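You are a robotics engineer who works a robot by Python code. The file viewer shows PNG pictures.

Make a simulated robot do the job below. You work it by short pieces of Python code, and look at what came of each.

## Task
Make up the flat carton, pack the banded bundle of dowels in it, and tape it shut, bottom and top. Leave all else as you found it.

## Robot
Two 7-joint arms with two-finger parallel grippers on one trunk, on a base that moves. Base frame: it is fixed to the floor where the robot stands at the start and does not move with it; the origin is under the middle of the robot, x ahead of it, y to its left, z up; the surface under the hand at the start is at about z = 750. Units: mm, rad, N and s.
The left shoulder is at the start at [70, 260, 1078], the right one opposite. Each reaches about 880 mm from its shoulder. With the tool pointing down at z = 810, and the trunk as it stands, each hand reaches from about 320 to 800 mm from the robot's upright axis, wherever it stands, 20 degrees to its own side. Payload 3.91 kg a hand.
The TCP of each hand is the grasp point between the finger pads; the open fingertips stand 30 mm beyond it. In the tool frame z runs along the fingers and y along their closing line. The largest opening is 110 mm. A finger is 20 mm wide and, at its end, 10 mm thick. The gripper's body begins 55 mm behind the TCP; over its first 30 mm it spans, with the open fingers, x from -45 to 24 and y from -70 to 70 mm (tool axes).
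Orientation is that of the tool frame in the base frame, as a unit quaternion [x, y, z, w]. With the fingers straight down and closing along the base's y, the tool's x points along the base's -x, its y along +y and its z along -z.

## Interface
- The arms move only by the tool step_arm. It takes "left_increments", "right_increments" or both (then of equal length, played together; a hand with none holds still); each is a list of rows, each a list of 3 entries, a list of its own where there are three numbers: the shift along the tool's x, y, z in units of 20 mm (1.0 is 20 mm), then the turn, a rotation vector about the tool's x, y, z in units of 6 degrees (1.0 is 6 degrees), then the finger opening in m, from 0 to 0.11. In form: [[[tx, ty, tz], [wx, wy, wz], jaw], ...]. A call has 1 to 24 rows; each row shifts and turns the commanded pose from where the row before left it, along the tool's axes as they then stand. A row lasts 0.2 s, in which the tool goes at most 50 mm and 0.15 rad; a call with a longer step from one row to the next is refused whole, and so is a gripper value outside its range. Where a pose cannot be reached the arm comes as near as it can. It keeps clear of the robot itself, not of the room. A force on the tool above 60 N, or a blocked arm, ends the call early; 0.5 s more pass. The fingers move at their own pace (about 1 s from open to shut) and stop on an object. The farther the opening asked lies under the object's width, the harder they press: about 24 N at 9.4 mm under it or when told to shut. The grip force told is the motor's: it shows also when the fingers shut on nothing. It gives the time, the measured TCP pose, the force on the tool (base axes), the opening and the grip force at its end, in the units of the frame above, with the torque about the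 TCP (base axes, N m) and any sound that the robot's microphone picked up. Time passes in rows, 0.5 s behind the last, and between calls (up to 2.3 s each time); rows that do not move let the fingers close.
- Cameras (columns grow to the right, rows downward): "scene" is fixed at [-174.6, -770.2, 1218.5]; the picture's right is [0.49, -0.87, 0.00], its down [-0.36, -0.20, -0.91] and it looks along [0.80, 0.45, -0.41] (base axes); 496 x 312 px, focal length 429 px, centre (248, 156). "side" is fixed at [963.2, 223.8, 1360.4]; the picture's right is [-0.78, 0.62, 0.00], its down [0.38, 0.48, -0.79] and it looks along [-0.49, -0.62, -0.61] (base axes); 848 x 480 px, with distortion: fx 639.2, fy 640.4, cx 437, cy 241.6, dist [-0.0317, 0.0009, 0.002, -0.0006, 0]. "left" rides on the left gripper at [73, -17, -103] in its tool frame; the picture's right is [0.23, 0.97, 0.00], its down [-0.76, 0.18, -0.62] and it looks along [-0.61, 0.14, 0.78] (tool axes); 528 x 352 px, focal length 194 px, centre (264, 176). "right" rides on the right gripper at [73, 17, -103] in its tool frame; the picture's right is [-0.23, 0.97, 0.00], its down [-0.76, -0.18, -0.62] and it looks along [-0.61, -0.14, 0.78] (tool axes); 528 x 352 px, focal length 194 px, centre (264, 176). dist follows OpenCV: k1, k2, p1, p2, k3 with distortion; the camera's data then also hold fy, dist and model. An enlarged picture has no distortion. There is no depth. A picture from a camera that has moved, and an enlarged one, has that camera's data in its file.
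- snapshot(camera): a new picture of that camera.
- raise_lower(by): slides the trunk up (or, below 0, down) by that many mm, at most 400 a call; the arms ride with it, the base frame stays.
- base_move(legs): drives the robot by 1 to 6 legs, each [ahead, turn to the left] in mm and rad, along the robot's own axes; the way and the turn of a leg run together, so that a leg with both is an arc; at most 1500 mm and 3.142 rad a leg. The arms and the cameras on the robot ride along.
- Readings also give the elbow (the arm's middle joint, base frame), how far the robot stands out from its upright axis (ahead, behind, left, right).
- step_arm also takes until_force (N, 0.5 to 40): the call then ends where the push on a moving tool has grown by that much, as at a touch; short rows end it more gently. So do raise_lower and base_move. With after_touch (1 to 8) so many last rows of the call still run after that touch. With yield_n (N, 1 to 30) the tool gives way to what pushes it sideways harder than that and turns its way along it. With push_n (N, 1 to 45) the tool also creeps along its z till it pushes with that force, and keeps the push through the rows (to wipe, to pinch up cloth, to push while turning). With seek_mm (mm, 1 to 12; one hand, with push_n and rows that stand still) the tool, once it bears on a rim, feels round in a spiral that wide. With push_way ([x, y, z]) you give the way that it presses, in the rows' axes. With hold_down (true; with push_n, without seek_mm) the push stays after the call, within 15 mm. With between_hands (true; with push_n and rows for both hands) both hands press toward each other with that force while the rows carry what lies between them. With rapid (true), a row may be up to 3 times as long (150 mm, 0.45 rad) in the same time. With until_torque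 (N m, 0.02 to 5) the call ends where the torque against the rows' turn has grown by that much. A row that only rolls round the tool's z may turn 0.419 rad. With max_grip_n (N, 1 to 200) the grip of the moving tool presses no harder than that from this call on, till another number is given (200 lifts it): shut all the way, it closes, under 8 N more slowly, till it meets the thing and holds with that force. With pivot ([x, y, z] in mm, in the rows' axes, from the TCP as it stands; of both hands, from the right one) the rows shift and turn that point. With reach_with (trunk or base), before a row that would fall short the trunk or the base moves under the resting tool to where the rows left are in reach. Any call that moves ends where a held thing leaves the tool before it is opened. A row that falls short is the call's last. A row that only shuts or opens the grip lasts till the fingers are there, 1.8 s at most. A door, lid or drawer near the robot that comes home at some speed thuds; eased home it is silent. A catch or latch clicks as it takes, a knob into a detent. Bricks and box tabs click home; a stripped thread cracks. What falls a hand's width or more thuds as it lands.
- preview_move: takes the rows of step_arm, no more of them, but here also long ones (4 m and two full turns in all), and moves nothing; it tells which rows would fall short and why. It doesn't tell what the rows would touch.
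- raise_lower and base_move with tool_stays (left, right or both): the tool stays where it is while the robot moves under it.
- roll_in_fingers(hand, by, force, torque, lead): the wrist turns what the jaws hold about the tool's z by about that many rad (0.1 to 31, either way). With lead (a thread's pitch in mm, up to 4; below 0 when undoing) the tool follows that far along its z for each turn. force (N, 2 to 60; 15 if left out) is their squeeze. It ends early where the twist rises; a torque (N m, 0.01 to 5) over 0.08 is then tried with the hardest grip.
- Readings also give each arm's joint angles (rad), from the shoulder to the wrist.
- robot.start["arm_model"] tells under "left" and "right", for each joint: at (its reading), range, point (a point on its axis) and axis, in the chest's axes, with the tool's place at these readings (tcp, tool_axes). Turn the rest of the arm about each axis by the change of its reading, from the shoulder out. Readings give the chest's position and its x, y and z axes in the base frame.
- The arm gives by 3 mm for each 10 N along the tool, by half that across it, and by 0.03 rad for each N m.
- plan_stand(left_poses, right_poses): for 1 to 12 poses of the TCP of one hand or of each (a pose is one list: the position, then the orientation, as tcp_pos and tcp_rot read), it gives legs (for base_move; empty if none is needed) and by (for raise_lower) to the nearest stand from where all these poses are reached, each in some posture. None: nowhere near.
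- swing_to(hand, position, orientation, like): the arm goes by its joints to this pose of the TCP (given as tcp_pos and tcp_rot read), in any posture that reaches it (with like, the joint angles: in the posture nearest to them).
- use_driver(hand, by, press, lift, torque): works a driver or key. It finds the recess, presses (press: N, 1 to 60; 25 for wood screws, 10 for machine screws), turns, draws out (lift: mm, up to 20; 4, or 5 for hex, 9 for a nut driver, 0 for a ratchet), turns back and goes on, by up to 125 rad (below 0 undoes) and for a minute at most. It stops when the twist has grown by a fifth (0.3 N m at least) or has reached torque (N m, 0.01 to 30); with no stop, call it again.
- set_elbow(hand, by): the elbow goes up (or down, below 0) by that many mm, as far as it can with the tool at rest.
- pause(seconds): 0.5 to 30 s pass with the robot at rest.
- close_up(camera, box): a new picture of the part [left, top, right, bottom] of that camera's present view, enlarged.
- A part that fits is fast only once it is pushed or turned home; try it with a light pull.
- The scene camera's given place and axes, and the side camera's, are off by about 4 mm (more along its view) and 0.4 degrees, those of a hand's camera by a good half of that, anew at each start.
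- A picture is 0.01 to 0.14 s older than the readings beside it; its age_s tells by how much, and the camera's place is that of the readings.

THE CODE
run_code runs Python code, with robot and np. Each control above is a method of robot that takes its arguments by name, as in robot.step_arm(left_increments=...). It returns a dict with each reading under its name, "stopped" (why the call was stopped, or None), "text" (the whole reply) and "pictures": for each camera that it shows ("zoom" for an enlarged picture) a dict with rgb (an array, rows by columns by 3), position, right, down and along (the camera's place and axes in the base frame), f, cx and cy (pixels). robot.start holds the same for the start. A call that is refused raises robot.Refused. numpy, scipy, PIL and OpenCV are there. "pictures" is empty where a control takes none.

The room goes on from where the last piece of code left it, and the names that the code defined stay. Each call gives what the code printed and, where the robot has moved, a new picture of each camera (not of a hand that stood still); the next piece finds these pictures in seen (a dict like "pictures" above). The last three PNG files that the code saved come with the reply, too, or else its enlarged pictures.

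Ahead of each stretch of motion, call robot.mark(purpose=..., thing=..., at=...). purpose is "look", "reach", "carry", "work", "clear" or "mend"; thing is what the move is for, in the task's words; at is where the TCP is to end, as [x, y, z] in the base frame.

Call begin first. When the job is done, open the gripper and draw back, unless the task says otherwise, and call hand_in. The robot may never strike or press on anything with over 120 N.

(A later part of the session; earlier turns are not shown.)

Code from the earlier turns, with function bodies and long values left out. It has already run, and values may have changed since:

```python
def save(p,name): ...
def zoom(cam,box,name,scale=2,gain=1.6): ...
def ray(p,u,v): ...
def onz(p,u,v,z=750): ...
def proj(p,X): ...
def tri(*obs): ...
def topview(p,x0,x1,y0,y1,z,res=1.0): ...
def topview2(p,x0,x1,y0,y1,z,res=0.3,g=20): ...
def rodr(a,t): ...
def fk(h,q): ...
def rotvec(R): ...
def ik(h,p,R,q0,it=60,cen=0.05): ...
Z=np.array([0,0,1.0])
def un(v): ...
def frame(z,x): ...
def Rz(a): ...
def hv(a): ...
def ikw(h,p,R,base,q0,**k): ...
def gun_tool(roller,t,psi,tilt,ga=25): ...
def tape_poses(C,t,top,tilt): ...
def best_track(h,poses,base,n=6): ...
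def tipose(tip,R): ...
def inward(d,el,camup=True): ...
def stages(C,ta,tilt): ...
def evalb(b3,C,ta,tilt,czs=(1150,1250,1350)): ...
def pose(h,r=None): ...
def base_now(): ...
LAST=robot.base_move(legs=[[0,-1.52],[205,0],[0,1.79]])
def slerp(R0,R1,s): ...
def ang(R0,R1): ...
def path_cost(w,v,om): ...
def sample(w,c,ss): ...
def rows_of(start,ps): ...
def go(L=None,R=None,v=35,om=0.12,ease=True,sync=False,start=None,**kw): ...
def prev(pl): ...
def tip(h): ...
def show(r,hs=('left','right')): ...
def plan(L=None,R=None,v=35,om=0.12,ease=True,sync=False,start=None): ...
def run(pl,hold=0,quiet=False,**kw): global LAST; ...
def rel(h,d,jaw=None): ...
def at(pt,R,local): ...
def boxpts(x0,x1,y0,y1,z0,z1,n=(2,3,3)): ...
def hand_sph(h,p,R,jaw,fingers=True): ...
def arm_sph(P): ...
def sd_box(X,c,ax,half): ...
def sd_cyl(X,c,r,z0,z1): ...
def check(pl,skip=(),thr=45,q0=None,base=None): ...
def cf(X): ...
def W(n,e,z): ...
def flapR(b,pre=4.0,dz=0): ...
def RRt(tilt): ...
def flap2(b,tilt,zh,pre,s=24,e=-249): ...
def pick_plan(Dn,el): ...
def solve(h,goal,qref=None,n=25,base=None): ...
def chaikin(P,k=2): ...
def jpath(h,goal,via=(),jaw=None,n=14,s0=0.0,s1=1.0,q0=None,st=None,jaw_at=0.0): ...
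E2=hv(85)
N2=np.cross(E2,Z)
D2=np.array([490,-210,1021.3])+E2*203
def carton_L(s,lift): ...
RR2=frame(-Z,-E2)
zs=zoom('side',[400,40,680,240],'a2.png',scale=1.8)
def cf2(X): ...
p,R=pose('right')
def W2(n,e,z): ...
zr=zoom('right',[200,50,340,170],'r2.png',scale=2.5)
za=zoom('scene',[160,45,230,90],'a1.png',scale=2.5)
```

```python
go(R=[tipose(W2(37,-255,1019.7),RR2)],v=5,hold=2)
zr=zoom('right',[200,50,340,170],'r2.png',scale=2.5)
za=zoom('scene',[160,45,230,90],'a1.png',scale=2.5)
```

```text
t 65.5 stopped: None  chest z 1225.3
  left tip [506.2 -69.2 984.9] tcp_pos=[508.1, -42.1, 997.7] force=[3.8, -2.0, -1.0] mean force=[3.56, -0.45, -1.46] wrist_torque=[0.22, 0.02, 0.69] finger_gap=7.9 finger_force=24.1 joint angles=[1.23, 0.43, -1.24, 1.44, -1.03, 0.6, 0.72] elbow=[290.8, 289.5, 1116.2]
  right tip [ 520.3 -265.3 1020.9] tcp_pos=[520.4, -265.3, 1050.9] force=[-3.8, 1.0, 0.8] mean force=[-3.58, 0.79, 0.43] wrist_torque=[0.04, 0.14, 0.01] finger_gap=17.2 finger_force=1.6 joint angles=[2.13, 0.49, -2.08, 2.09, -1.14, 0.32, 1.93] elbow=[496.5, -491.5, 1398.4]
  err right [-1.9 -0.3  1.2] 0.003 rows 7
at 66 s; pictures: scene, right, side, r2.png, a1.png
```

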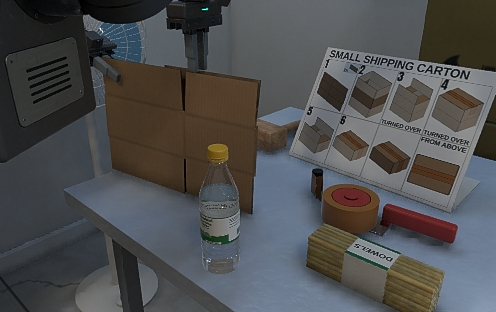

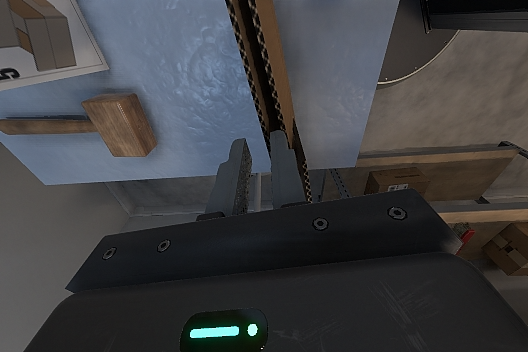

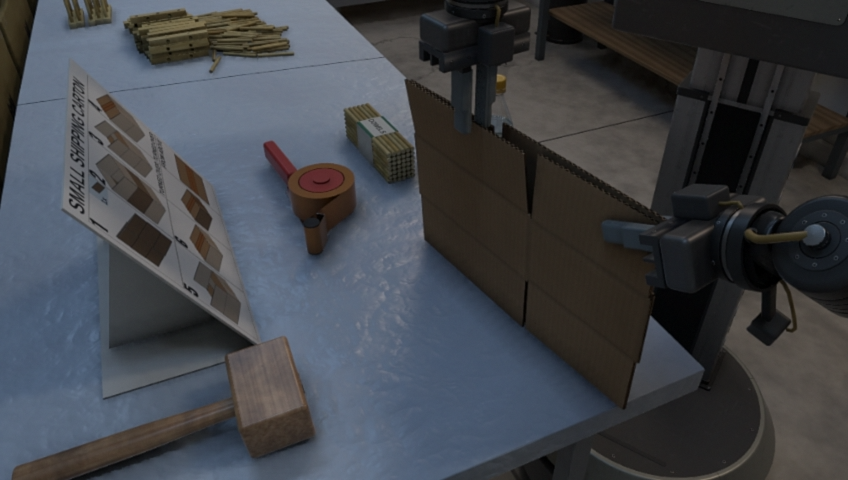

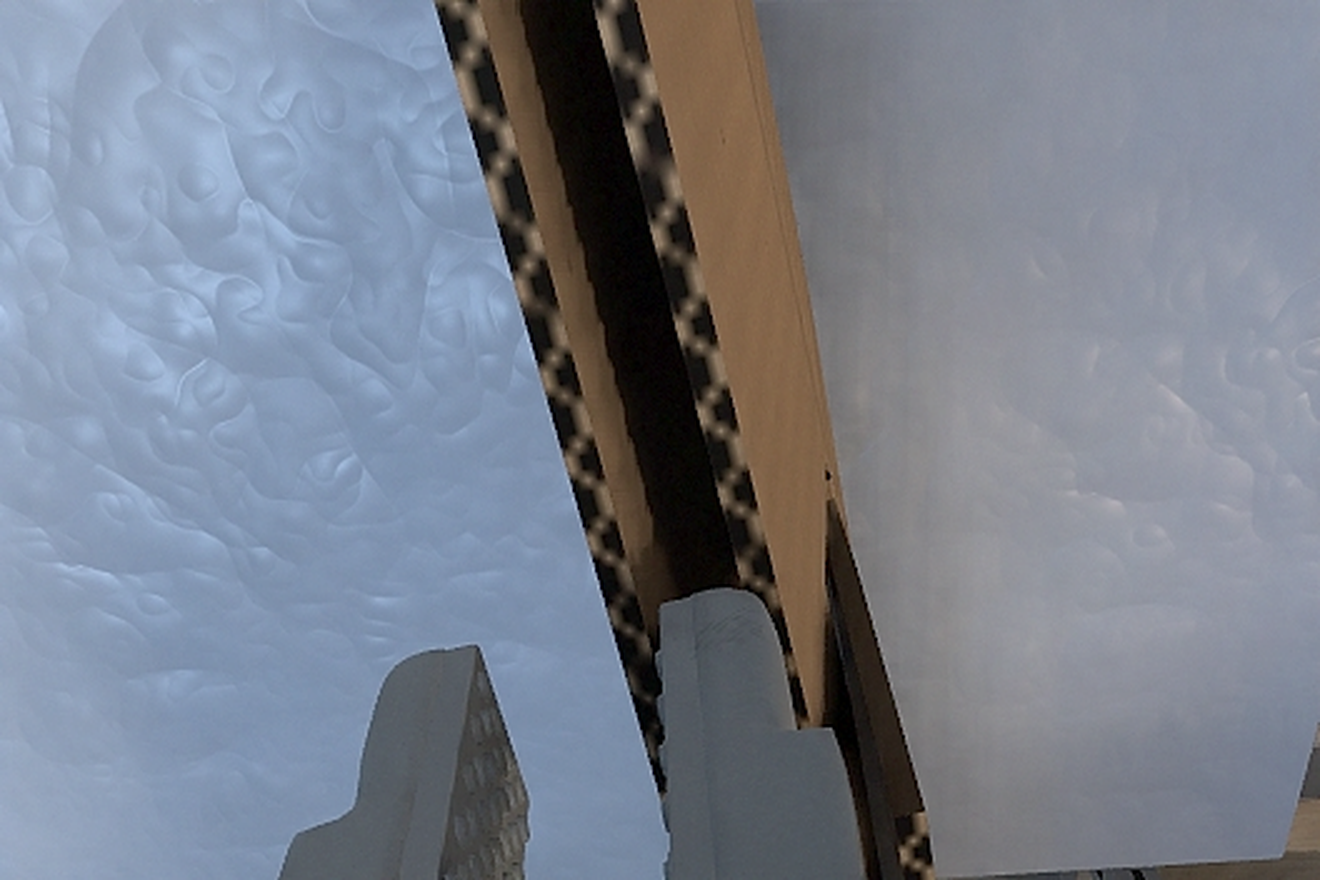

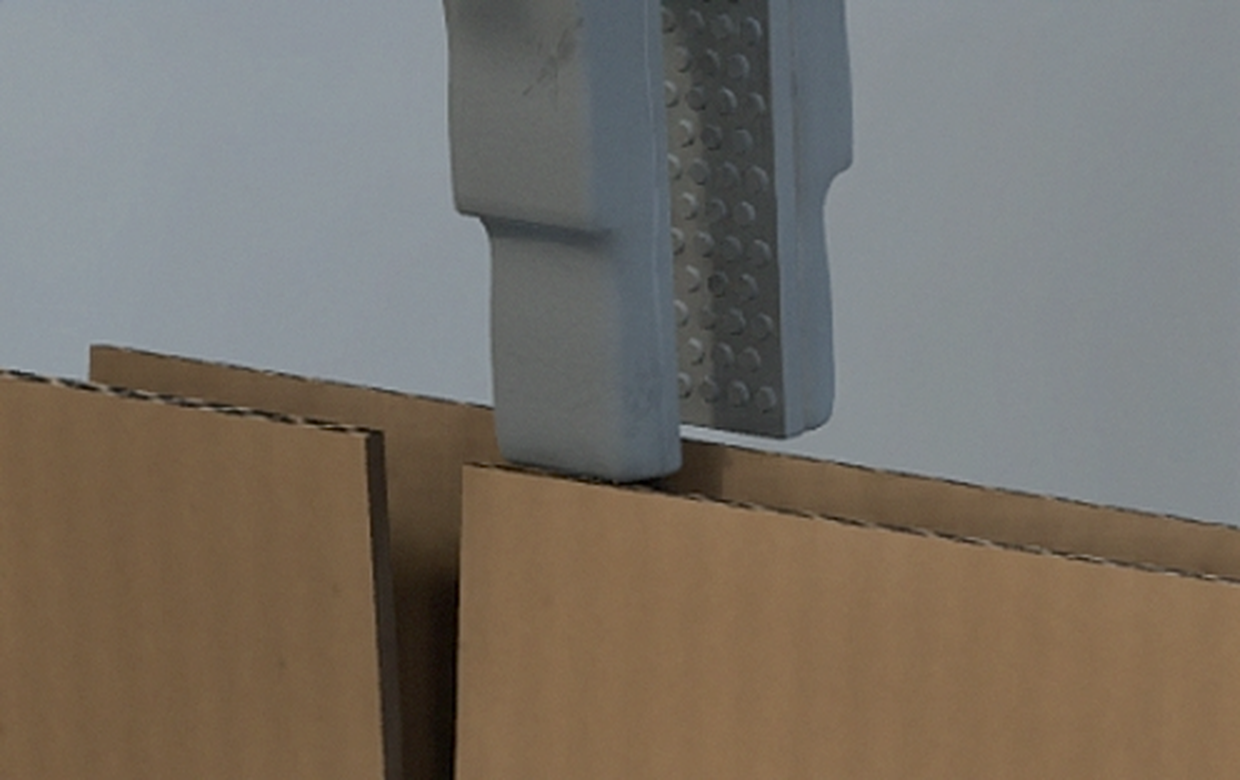

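```python
go(R=[tipose(W2(43,-254,1019.5),RR2),tipose(W2(44,-253,1015.5),RR2)],v=3,ease=False,hold=2)
zr=zoom('right',[200,50,340,170],'r2.png',scale=2.5)
za=zoom('scene',[160,45,230,90],'a1.png',scale=2.5)
```

```text
t 66.8 stopped: None  chest z 1225.4
  left tip [506.7 -67.5 984.1] tcp_pos=[508.4, -40.5, 997.0] force=[3.8, 2.1, -4.3] mean force=[3.35, 2.16, -4.4] wrist_torque=[0.39, 0.02, 0.88] finger_gap=8.0 finger_force=24.2 joint angles=[1.23, 0.43, -1.24, 1.44, -1.03, 0.59, 0.72] elbow=[286.3, 289.2, 1114.1]
  right tip [ 528.2 -263.8 1017.7] tcp_pos=[528.2, -263.8, 1047.7] force=[-4.0, -1.2, 6.0] mean force=[-3.31, -2.32, 5.9] wrist_torque=[-0.03, 0.18, 0.06] finger_gap=17.2 finger_force=1.3 joint angles=[2.12, 0.49, -2.08, 2.06, -1.14, 0.32, 1.91] elbow=[499.7, -489.5, 1391.7]
  err right [-1.3 -0.2  2.2] 0.004 rows 6
at 67 s; pictures: scene, right, side, r2.png, a1.png
```

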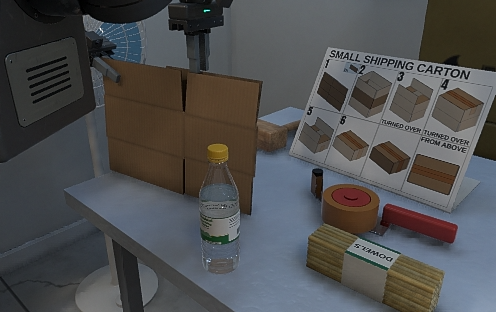

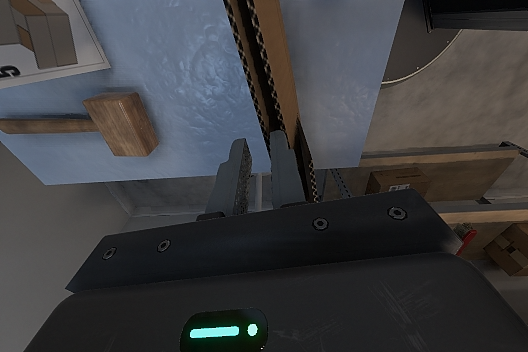

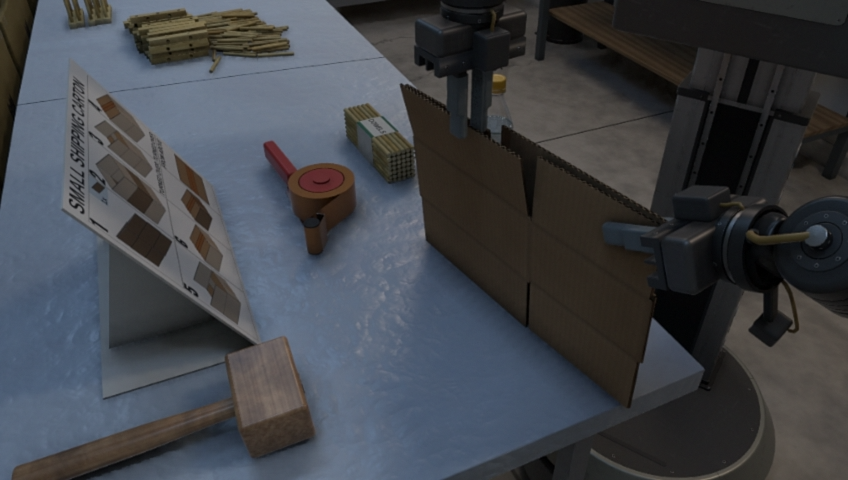

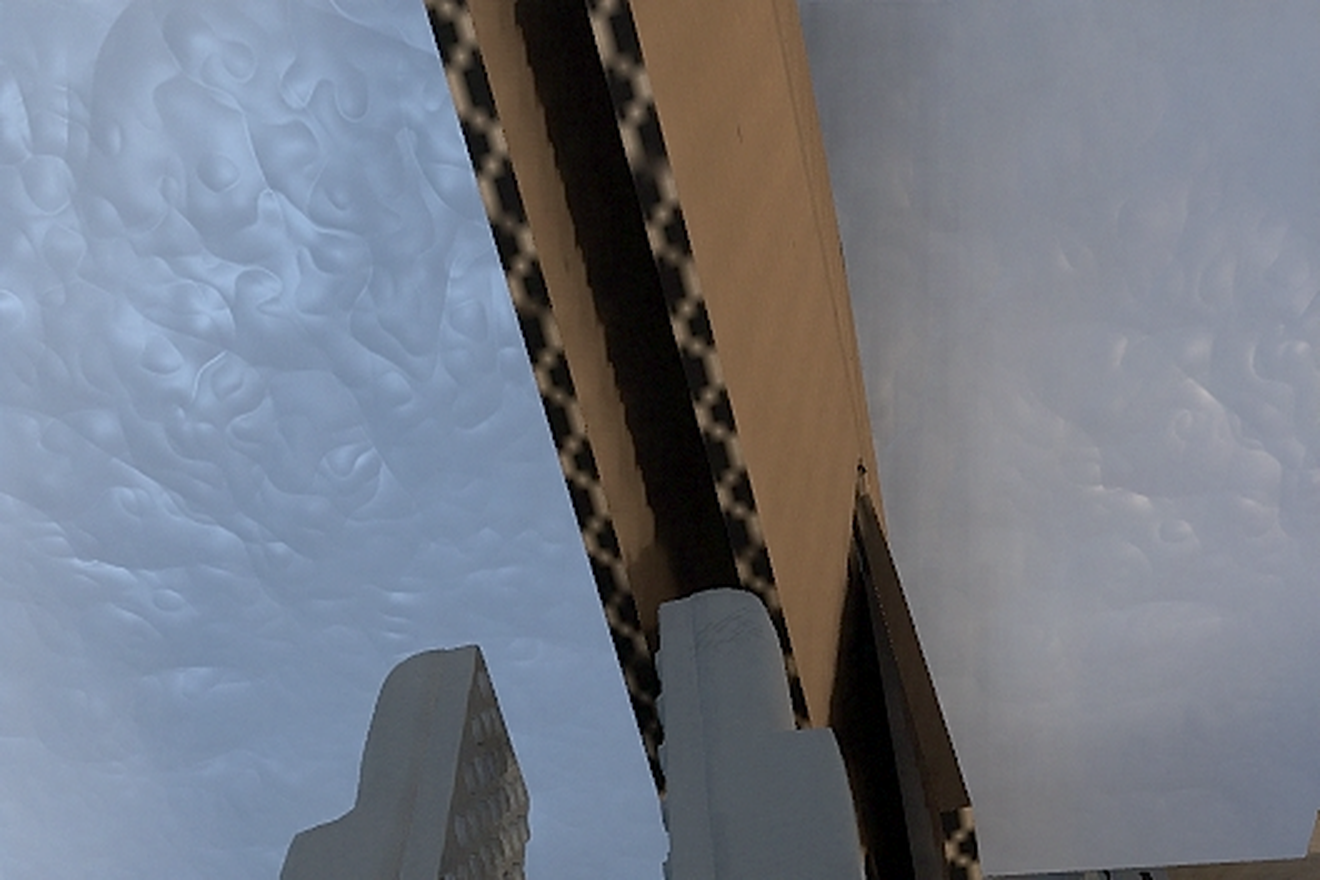

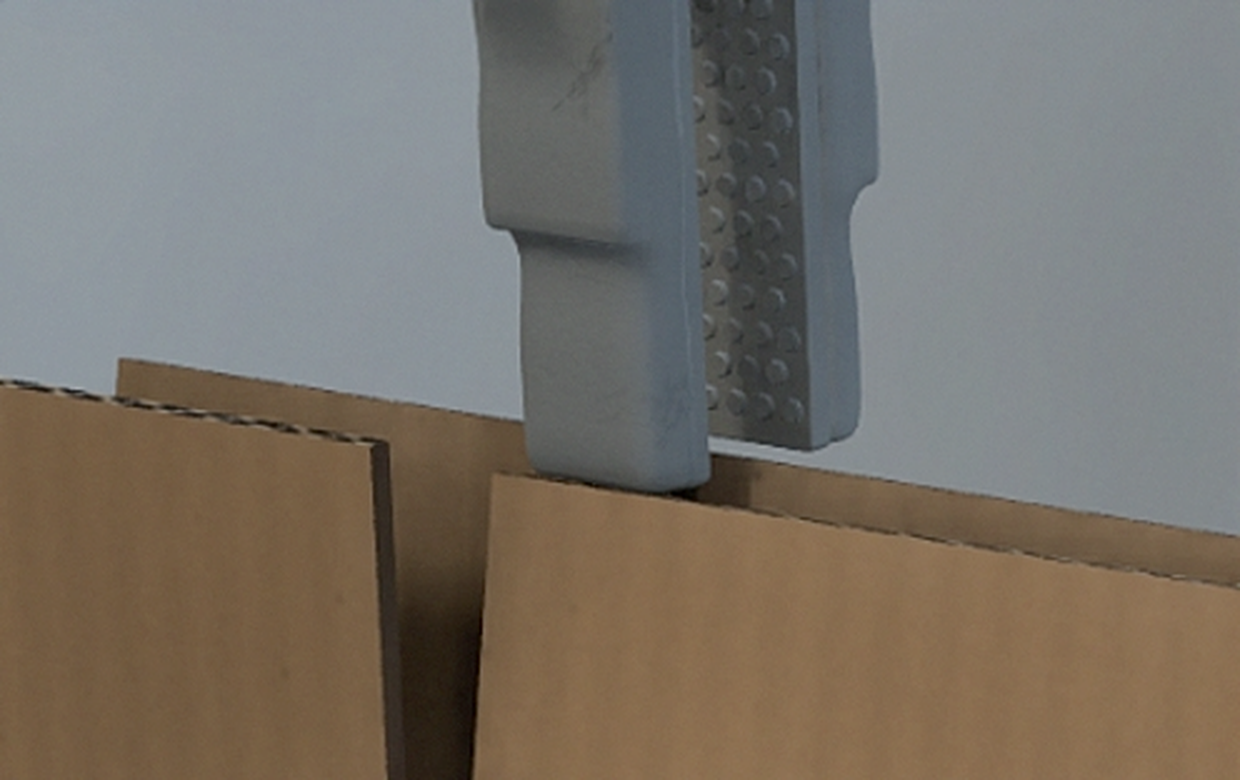

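```python
RRe=lambda el: inward(E2,el,False)
pl=plan(R=[tipose(W2(42,-253,1019),RR2),tipose(W2(37,-220,1018.5),RR2),tipose(W2(32,-208,1005),RRe(80)),tipose(W2(26,-200,992),RRe(68)),tipose(W2(21,-193,982),RRe(57))],v=10,om=0.08)
t=prev(pl);print(t);check(pl)
if t.startswith('every'):
    robot.mark(purpose='reach',thing='flat carton',at=pl['right'][1][-1][0].tolist())
    run(pl,hold=2)
    zs=zoom('side',[380,20,680,260],'a2.png',scale=1.8)
    za=zoom('scene',[90,20,280,140],'a1.png',scale=2.5)
```

```text
every row is in reach
clear {'arms': (119, 12)} of 13 ikerr {'left': 0, 'right': 0} {'right': [1.75, 0.82, -1.8, 2.23, -0.85, -0.1, 1.78]}
t 69.9 stopped: None  chest z 1224.9
  left tip [503.7 -69.4 985.4] tcp_pos=[505.9, -42.3, 998.0] force=[0.6, 0.5, -3.6] mean force=[0.72, 1.24, -4.68] wrist_torque=[0.18, -0.23, 0.14] finger_gap=7.9 finger_force=23.8 joint angles=[1.23, 0.42, -1.25, 1.43, -1.04, 0.61, 0.7] elbow=[292.0, 286.1, 1116.2]
  right tip [ 512.6 -200.9  983.8] tcp_pos=[511.2, -217.1, 1009.0] force=[0.4, -2.1, 5.9] mean force=[0.37, -1.76, 5.74] wrist_torque=[0.01, 0.17, 0.06] finger_gap=16.4 finger_force=0.0 joint angles=[1.87, 0.79, -1.98, 2.24, -0.73, -0.09, 1.79] elbow=[503.2, -589.0, 1295.3]
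  err right [0.8 1.  1.8] 0.003 rows 15
at 70 s; pictures: scene, right, side, a2.png, a1.png
```

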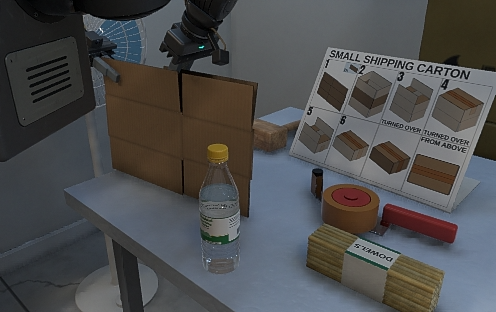

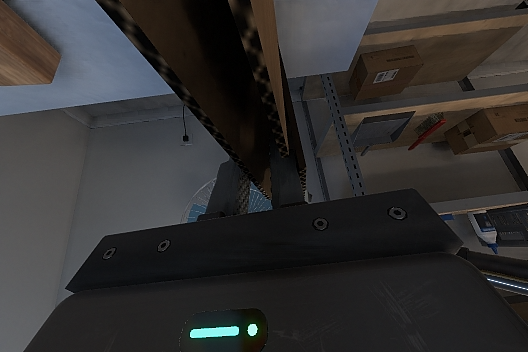

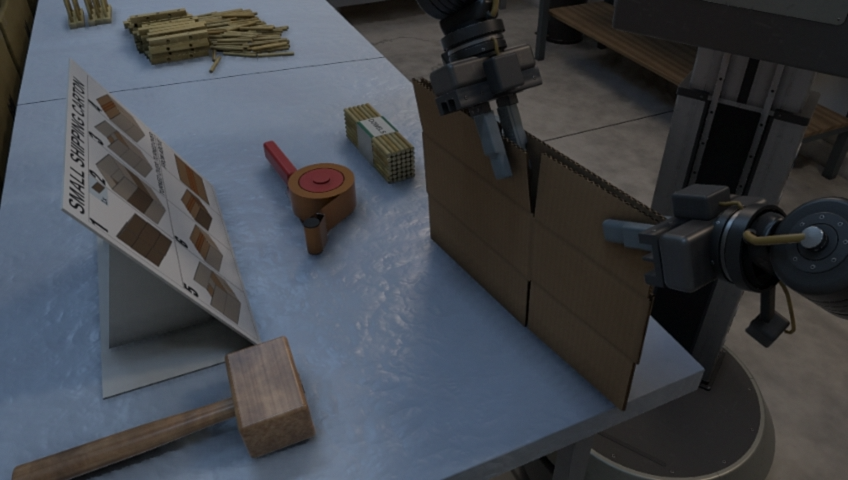

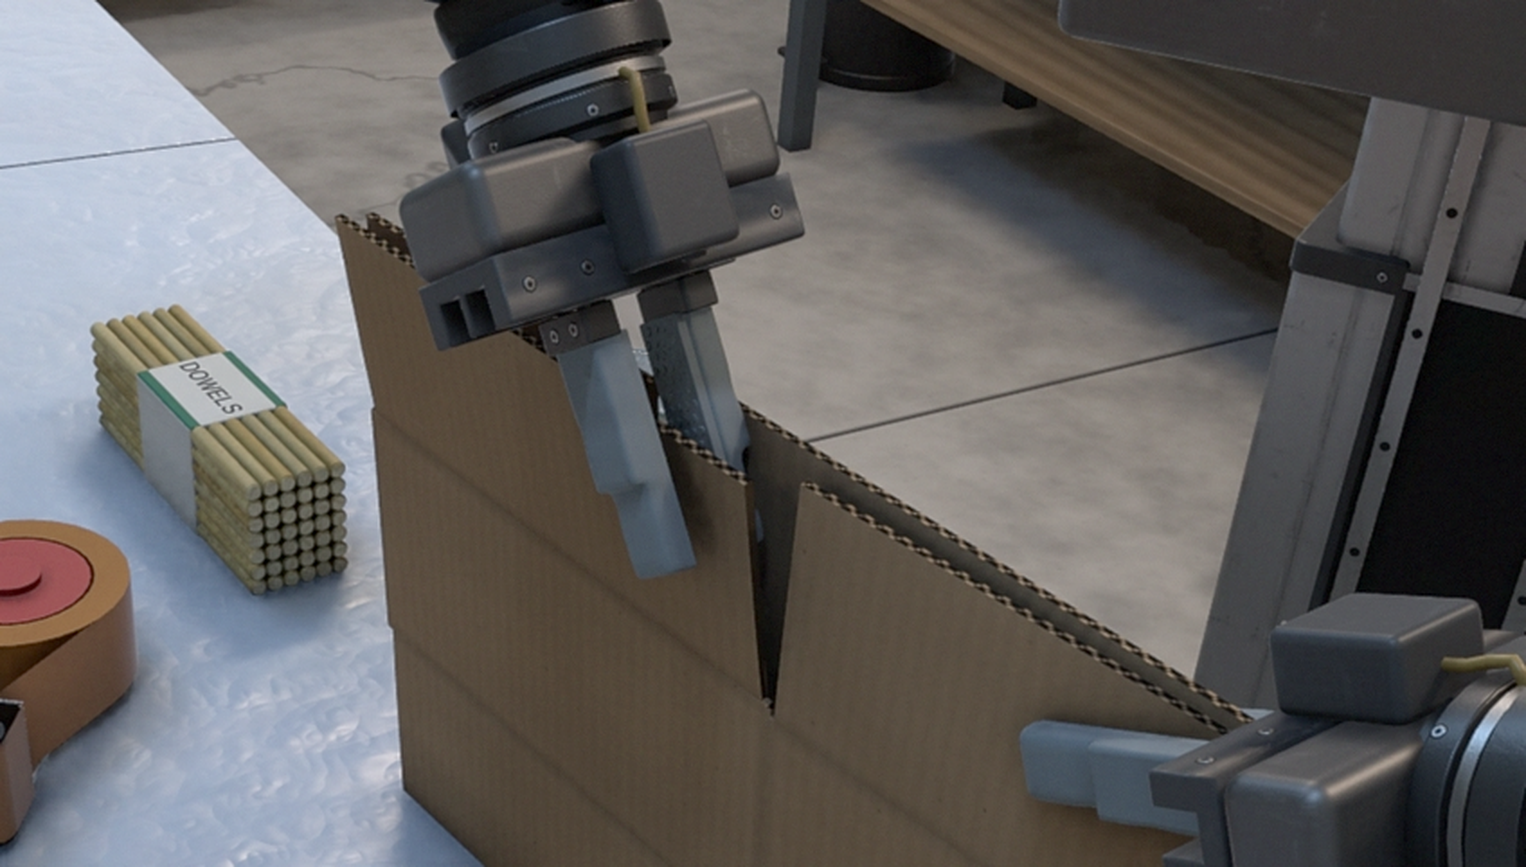

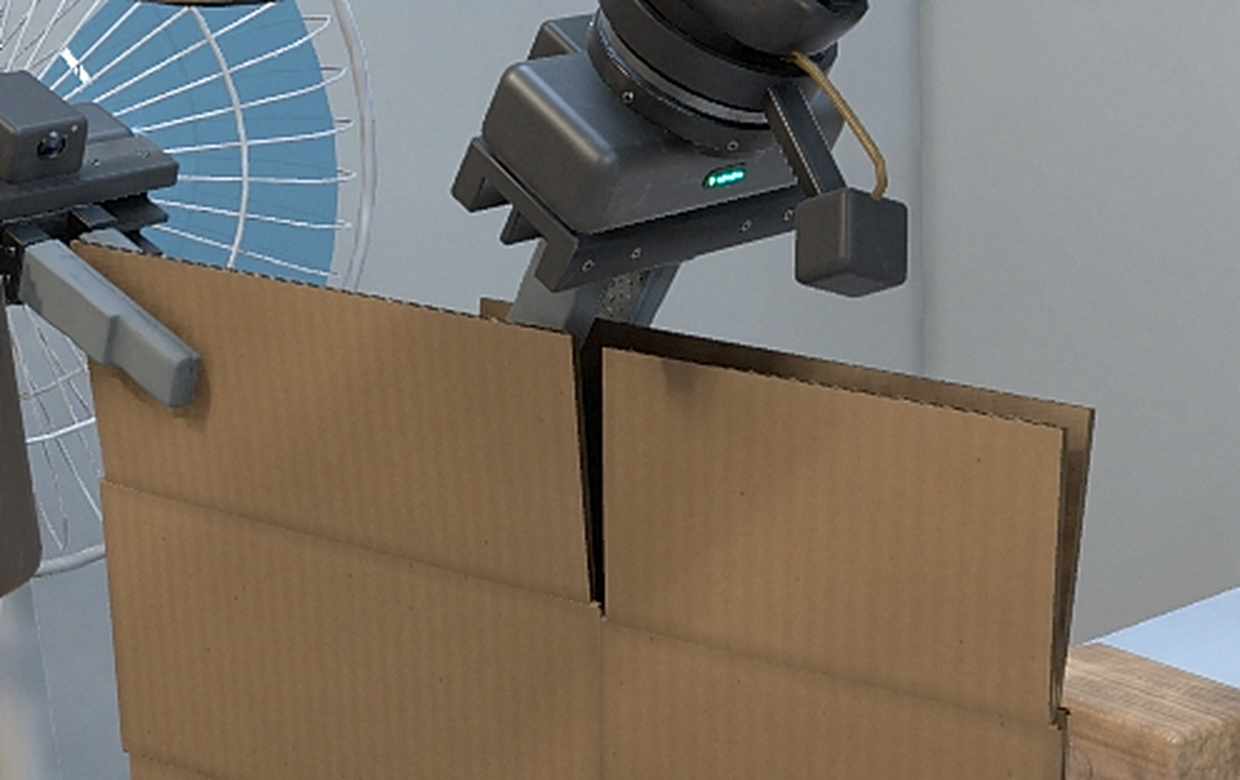

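```python
go(R=[(*tipose(W2(14.5,-193,983),RRe(57)),0)],v=4,ease=False,hold=3)
RLe=lambda el: inward(-E2,el,False)
if 0.5<LAST['right_finger_gap']<6:
    go(L=[rel('left',[0,0,0],24)],hold=1,quiet=True)
    pl=plan(L=[(*tipose(W2(0,-55,1015),RLe(40)),24),(*tipose(W2(0,-75,1045),RLe(62)),24),(*tipose(W2(-3,-105,1038),RLe(88)),18)],v=20)
    t=prev(pl);print(t);check(pl)
    if t.startswith('every'):
        robot.mark(purpose='reach',thing='flat carton',at=pl['left'][1][-1][0].tolist())
        run(pl)
        zl=zoom('left',[190,20,360,170],'l2.png',scale=2.5)
        zs=zoom('side',[440,60,700,260],'a2.png',scale=1.8)
```

```text
t 71.0 stopped: None  chest z 1224.9
  left tip [504.4 -69.4 985.7] tcp_pos=[506.3, -42.3, 998.4] force=[1.6, 0.3, -4.2] mean force=[1.39, 0.63, -3.24] wrist_torque=[0.11, -0.5, 0.29] finger_gap=9.0 finger_force=23.8 joint angles=[1.23, 0.43, -1.25, 1.44, -1.03, 0.6, 0.7] elbow=[290.3, 288.2, 1116.6]
  right tip [ 504.4 -201.1  985.7] tcp_pos=[503.4, -217.5, 1010.8] force=[-2.2, -1.3, 3.4] mean force=[-1.38, -0.97, 3.8] wrist_torque=[0.02, 0.45, -0.03] finger_gap=3.1 finger_force=24.3 joint angles=[1.87, 0.79, -1.98, 2.25, -0.73, -0.08, 1.8] elbow=[503.2, -589.0, 1295.3]
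  err right [-0.5  0.1  2.6] 0.015 rows 5
  err left [ 0.3 -0.6 -1.5] 0.005 rows 2
every row is in reach
clear {'l.arm-fan': (37, 0), 'arms': (73, 10)} of 11 ikerr {'left': 0, 'right': 0} {'left': [2.0, -0.13, -1.83, 1.49, -1.26, 0.46, 1.25]}
t 74.5 stopped: None  chest z 1224.8
  left tip [ 495.4 -112.7 1038.5] tcp_pos=[495.6, -111.7, 1068.5] force=[0.1, -0.1, 0.0] wrist_torque=[0.0, 0.02, 0.0] finger_gap=18.1 finger_force=0.1 joint angles=[2.02, -0.13, -1.87, 1.5, -1.21, 0.48, 1.27] elbow=[353.4, 89.3, 1378.3]
  right tip [ 505.6 -201.   983. ] tcp_pos=[504.2, -217.1, 1008.3] force=[0.1, -0.6, 1.0] wrist_torque=[-0.1, 0.04, 0.0] finger_gap=3.0 finger_force=24.6 joint angles=[1.87, 0.79, -1.98, 2.25, -0.74, -0.1, 1.8] elbow=[507.0, -585.2, 1299.4]
  err left [-0.  -0.6  0.5] 0.008 rows 11
at 75 s; pictures: scene, right, left, side, l2.png, a2.png
```

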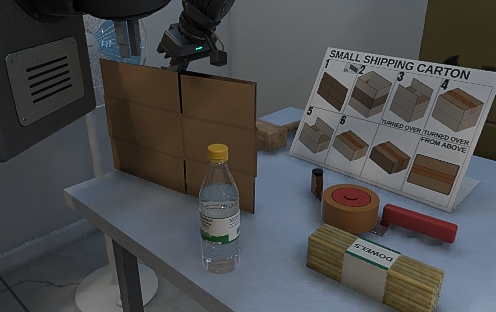

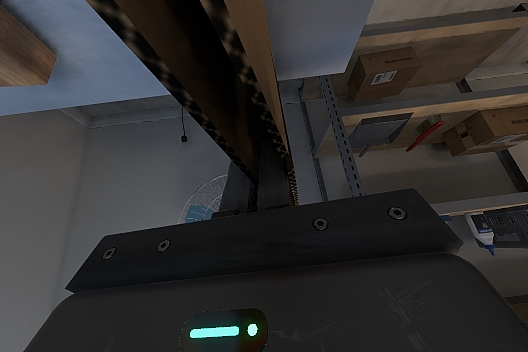

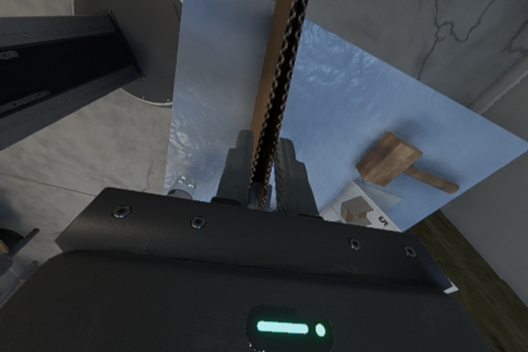

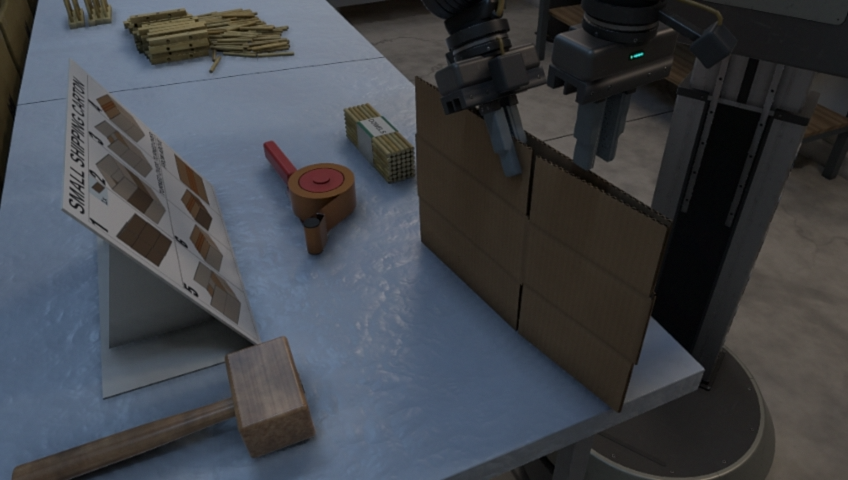

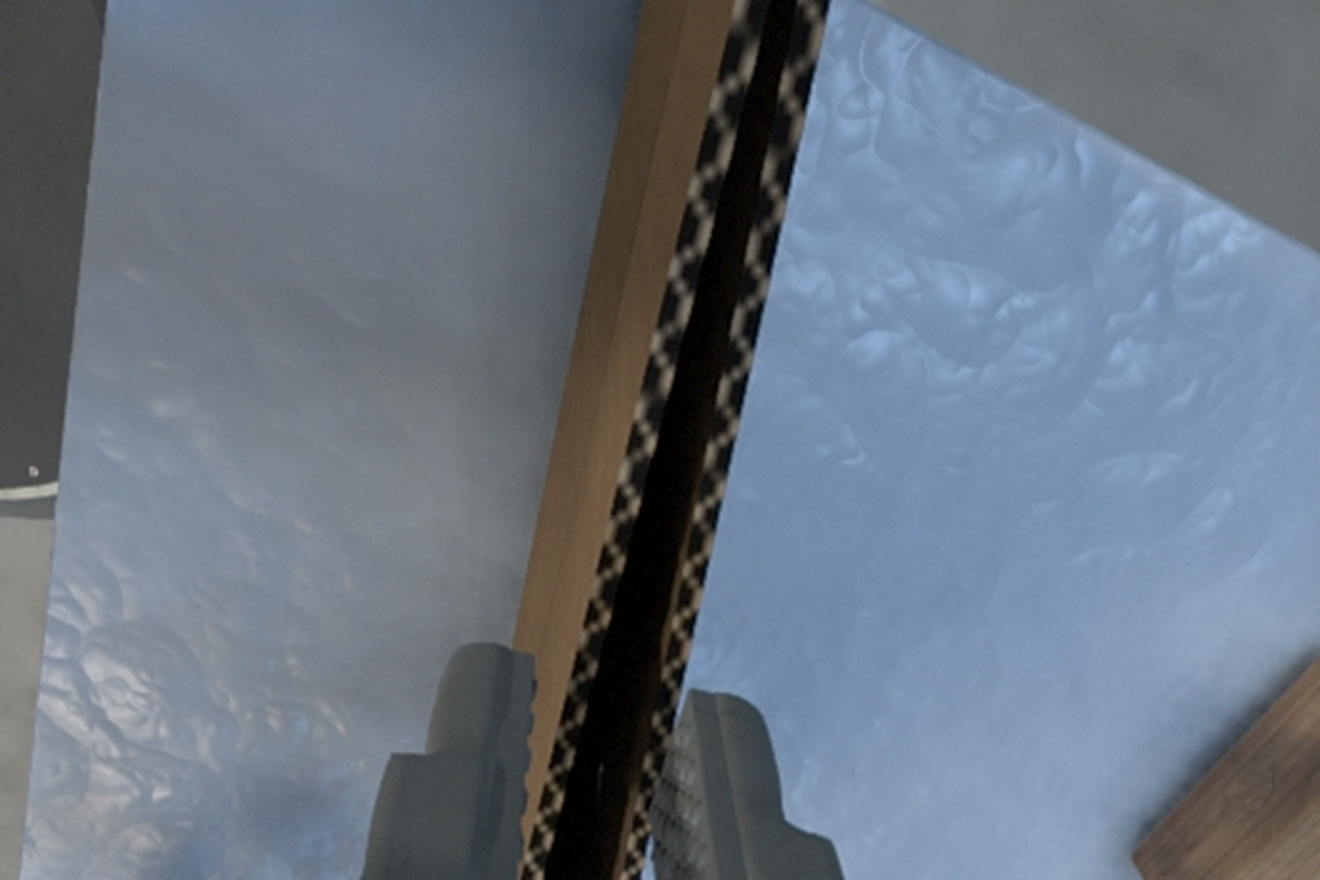

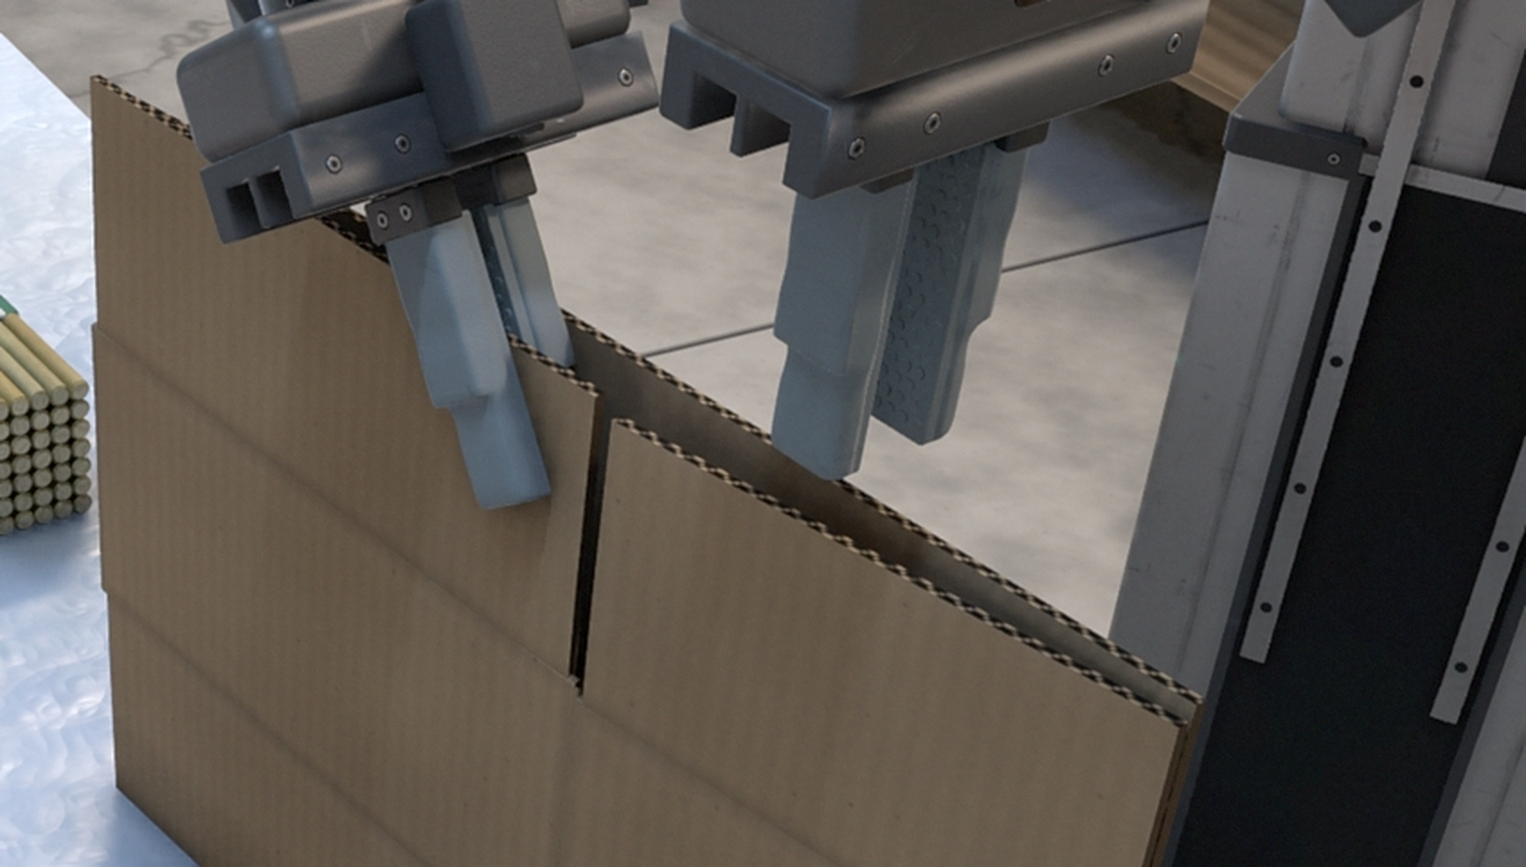

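```python
for nm,u,v,z in [('long',750,2,1024.5),('long',538,870,1024.5),('short',812,2,1020),('short',636,870,1020),('near pad',534,655,1038.5),('far pad',691,690,1038.5)]: print(nm,cf2(onz(zl,u,v,z)))
print(cf2(tip('left')))
go(L=[tipose(W2(-2.5,-105,1021),RLe(90)),tipose(W2(-26,-105,1020.5),RLe(90))],v=7,hold=2)
zl=zoom('left',[190,20,360,170],'l2.png',scale=2.5)
zs=zoom('side',[440,60,700,260],'a2.png',scale=1.8)
```

```text
long [  -6.1  -26.9 1024.5]
long [  -4.6 -138.1 1024.5]
short [   0.5  -25.5 1020. ]
short [  11.6 -137.7 1020. ]
near pad [ -13.4  -93.9 1038.5]
far pad [   7.   -93.9 1038.5]
[  -3.1 -105.6 1038.5]
t 76.4 stopped: None  chest z 1224.8
  left tip [ 473.6 -111.1 1019.8] tcp_pos=[473.6, -111.1, 1049.8] force=[0.0, -0.3, -0.8] mean force=[0.46, -0.02, 0.48] wrist_torque=[-0.02, -0.06, 0.01] finger_gap=18.1 finger_force=0.0 joint angles=[2.0, -0.12, -1.85, 1.61, -1.22, 0.41, 1.36] elbow=[357.7, 92.8, 1371.4]
  right tip [ 505.4 -200.5  983.1] tcp_pos=[504.1, -216.7, 1008.3] force=[-0.7, -1.3, -1.0] mean force=[-0.76, 0.6, 0.76] wrist_torque=[-0.08, 0.05, 0.03] finger_gap=3.0 finger_force=24.0 joint angles=[1.87, 0.79, -1.98, 2.25, -0.74, -0.1, 1.8] elbow=[502.3, -585.6, 1301.6]
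  err left [ 1.  -1.  -0.7] 0.004 rows 9
at 76 s; pictures: scene, left, side, l2.png, a2.png
```

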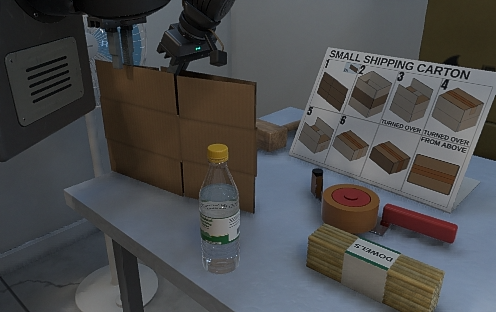

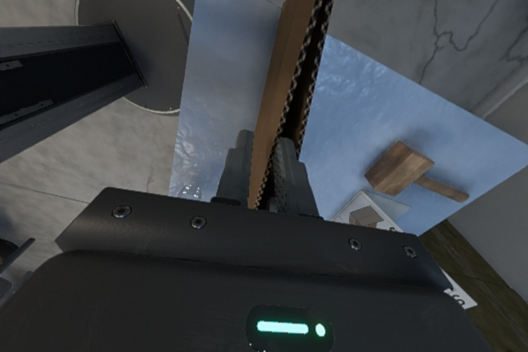

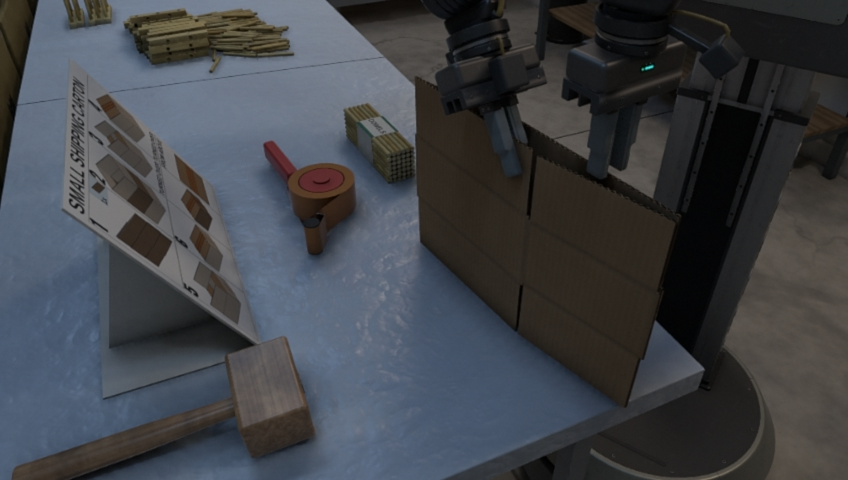

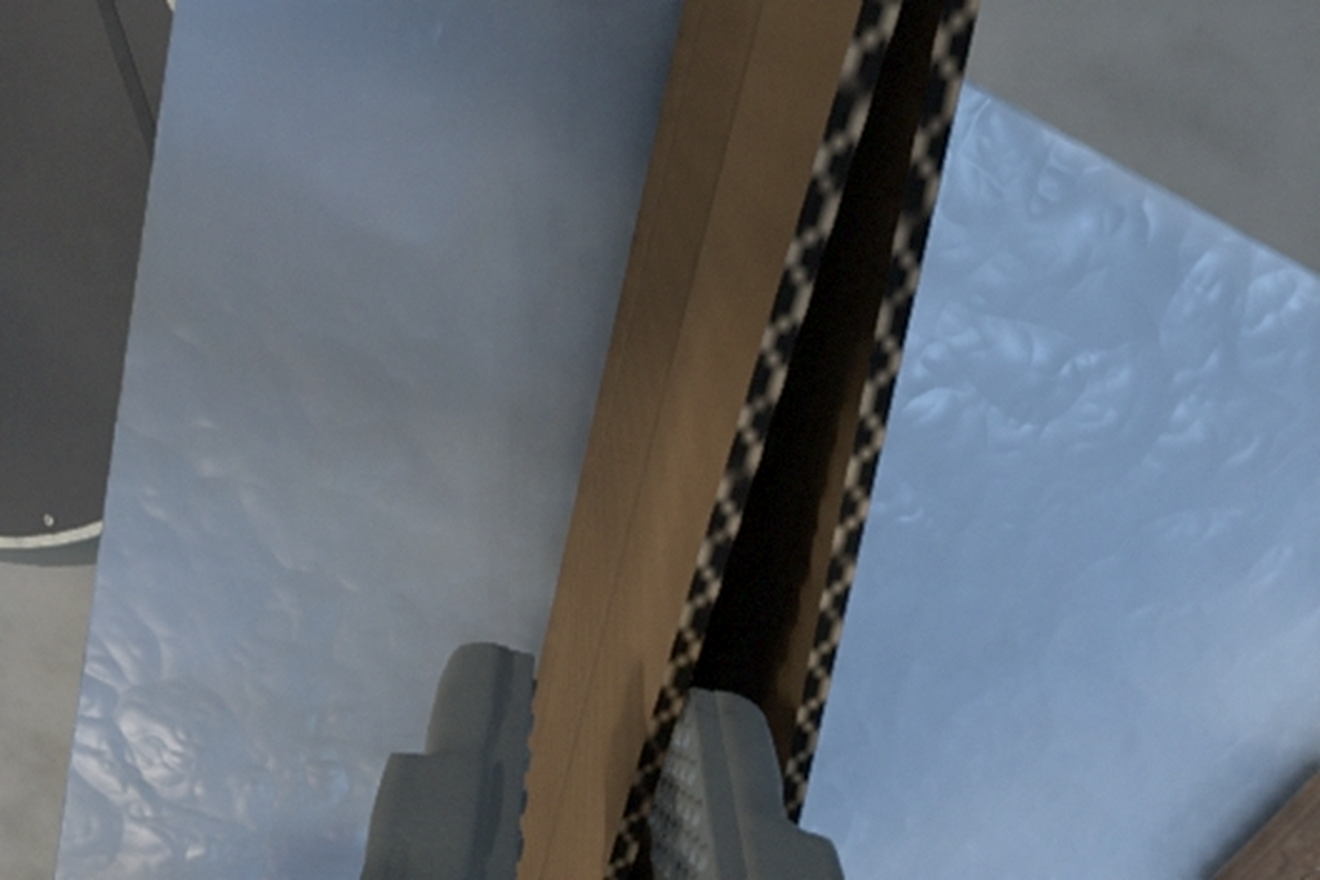

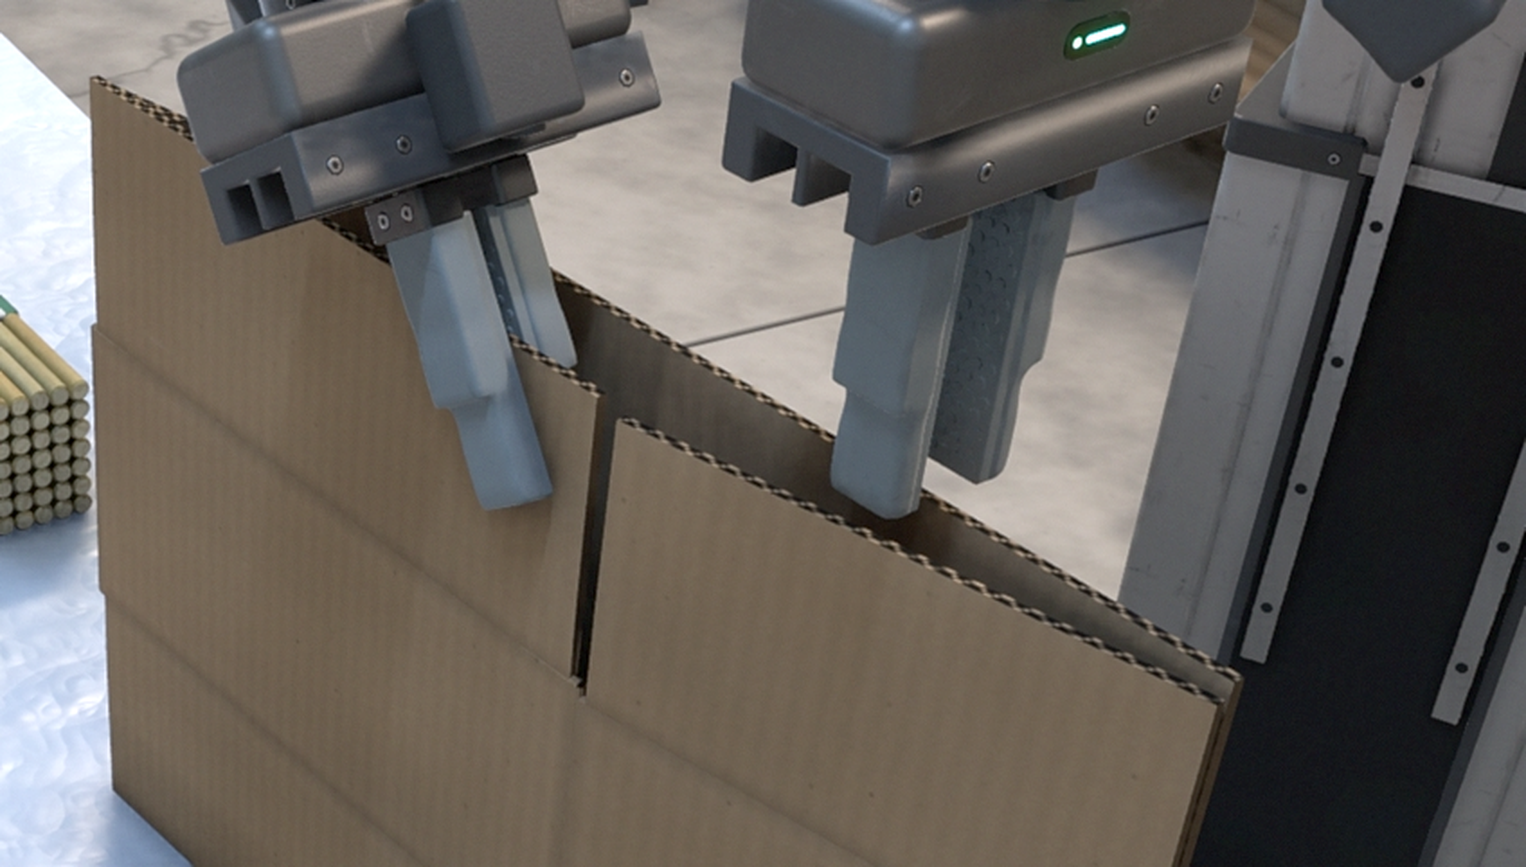

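```python
pl=plan(L=[tipose(W2(-36,-103,1008),RLe(86)),tipose(W2(-50,-95,994),RLe(74)),tipose(W2(-56,-88,982),RLe(62))],v=12,om=0.09)
t=prev(pl);print(t);check(pl)
if t.startswith('every'):
    run(pl)
    go(L=[(*tipose(W2(-50,-88,982),RLe(62)),0)],v=4,ease=False,hold=3)
    zs=zoom('side',[380,20,760,420],'a2.png',scale=1.8)
```

```text
every row is in reach
clear {'arms': (61, 0)} of 8 ikerr {'left': 0, 'right': 0} {'left': [1.75, 0.29, -1.77, 1.86, -0.91, 0.29, 1.27]}
t 78.5 stopped: None  chest z 1225.4
  left tip [446.6 -90.3 984.3] tcp_pos=[447.7, -76.3, 1010.8] force=[3.8, -1.8, 3.7] wrist_torque=[-0.09, -0.14, 0.01] finger_gap=19.0 finger_force=1.8 joint angles=[1.74, 0.29, -1.76, 1.86, -0.92, 0.29, 1.27] elbow=[329.7, 250.4, 1284.4]
  right tip [ 503.5 -198.5  986.9] tcp_pos=[502.4, -214.9, 1012.0] force=[-3.5, 4.5, 6.3] wrist_torque=[0.02, 0.12, 0.33] finger_gap=3.0 finger_force=23.6 joint angles=[1.87, 0.79, -1.98, 2.25, -0.73, -0.09, 1.79] elbow=[504.5, -583.8, 1297.9]
  err left [2.2 0.2 2.3] 0.008 rows 8
t 79.6 stopped: None  chest z 1225.3
  left tip [451.9 -93.7 983.8] tcp_pos=[452.7, -79.6, 1010.3] force=[4.4, -2.4, 3.3] mean force=[4.59, -2.92, 3.38] wrist_torque=[-0.14, -0.36, 0.26] finger_gap=2.9 finger_force=23.7 joint angles=[1.74, 0.28, -1.76, 1.84, -0.92, 0.28, 1.26] elbow=[334.3, 247.6, 1282.9]
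  right tip [ 504.9 -198.4  986.4] tcp_pos=[503.8, -214.7, 1011.5] force=[-1.8, 5.5, 4.7] mean force=[-2.49, 5.46, 4.8] wrist_torque=[0.03, 0.17, 0.13] finger_gap=3.0 finger_force=23.9 joint angles=[1.87, 0.79, -1.98, 2.25, -0.73, -0.09, 1.8] elbow=[504.5, -583.8, 1297.9]
  err left [ 1.3 -2.6  1.8] 0.016 rows 5
at 80 s; pictures: scene, left, side, a2.png
```

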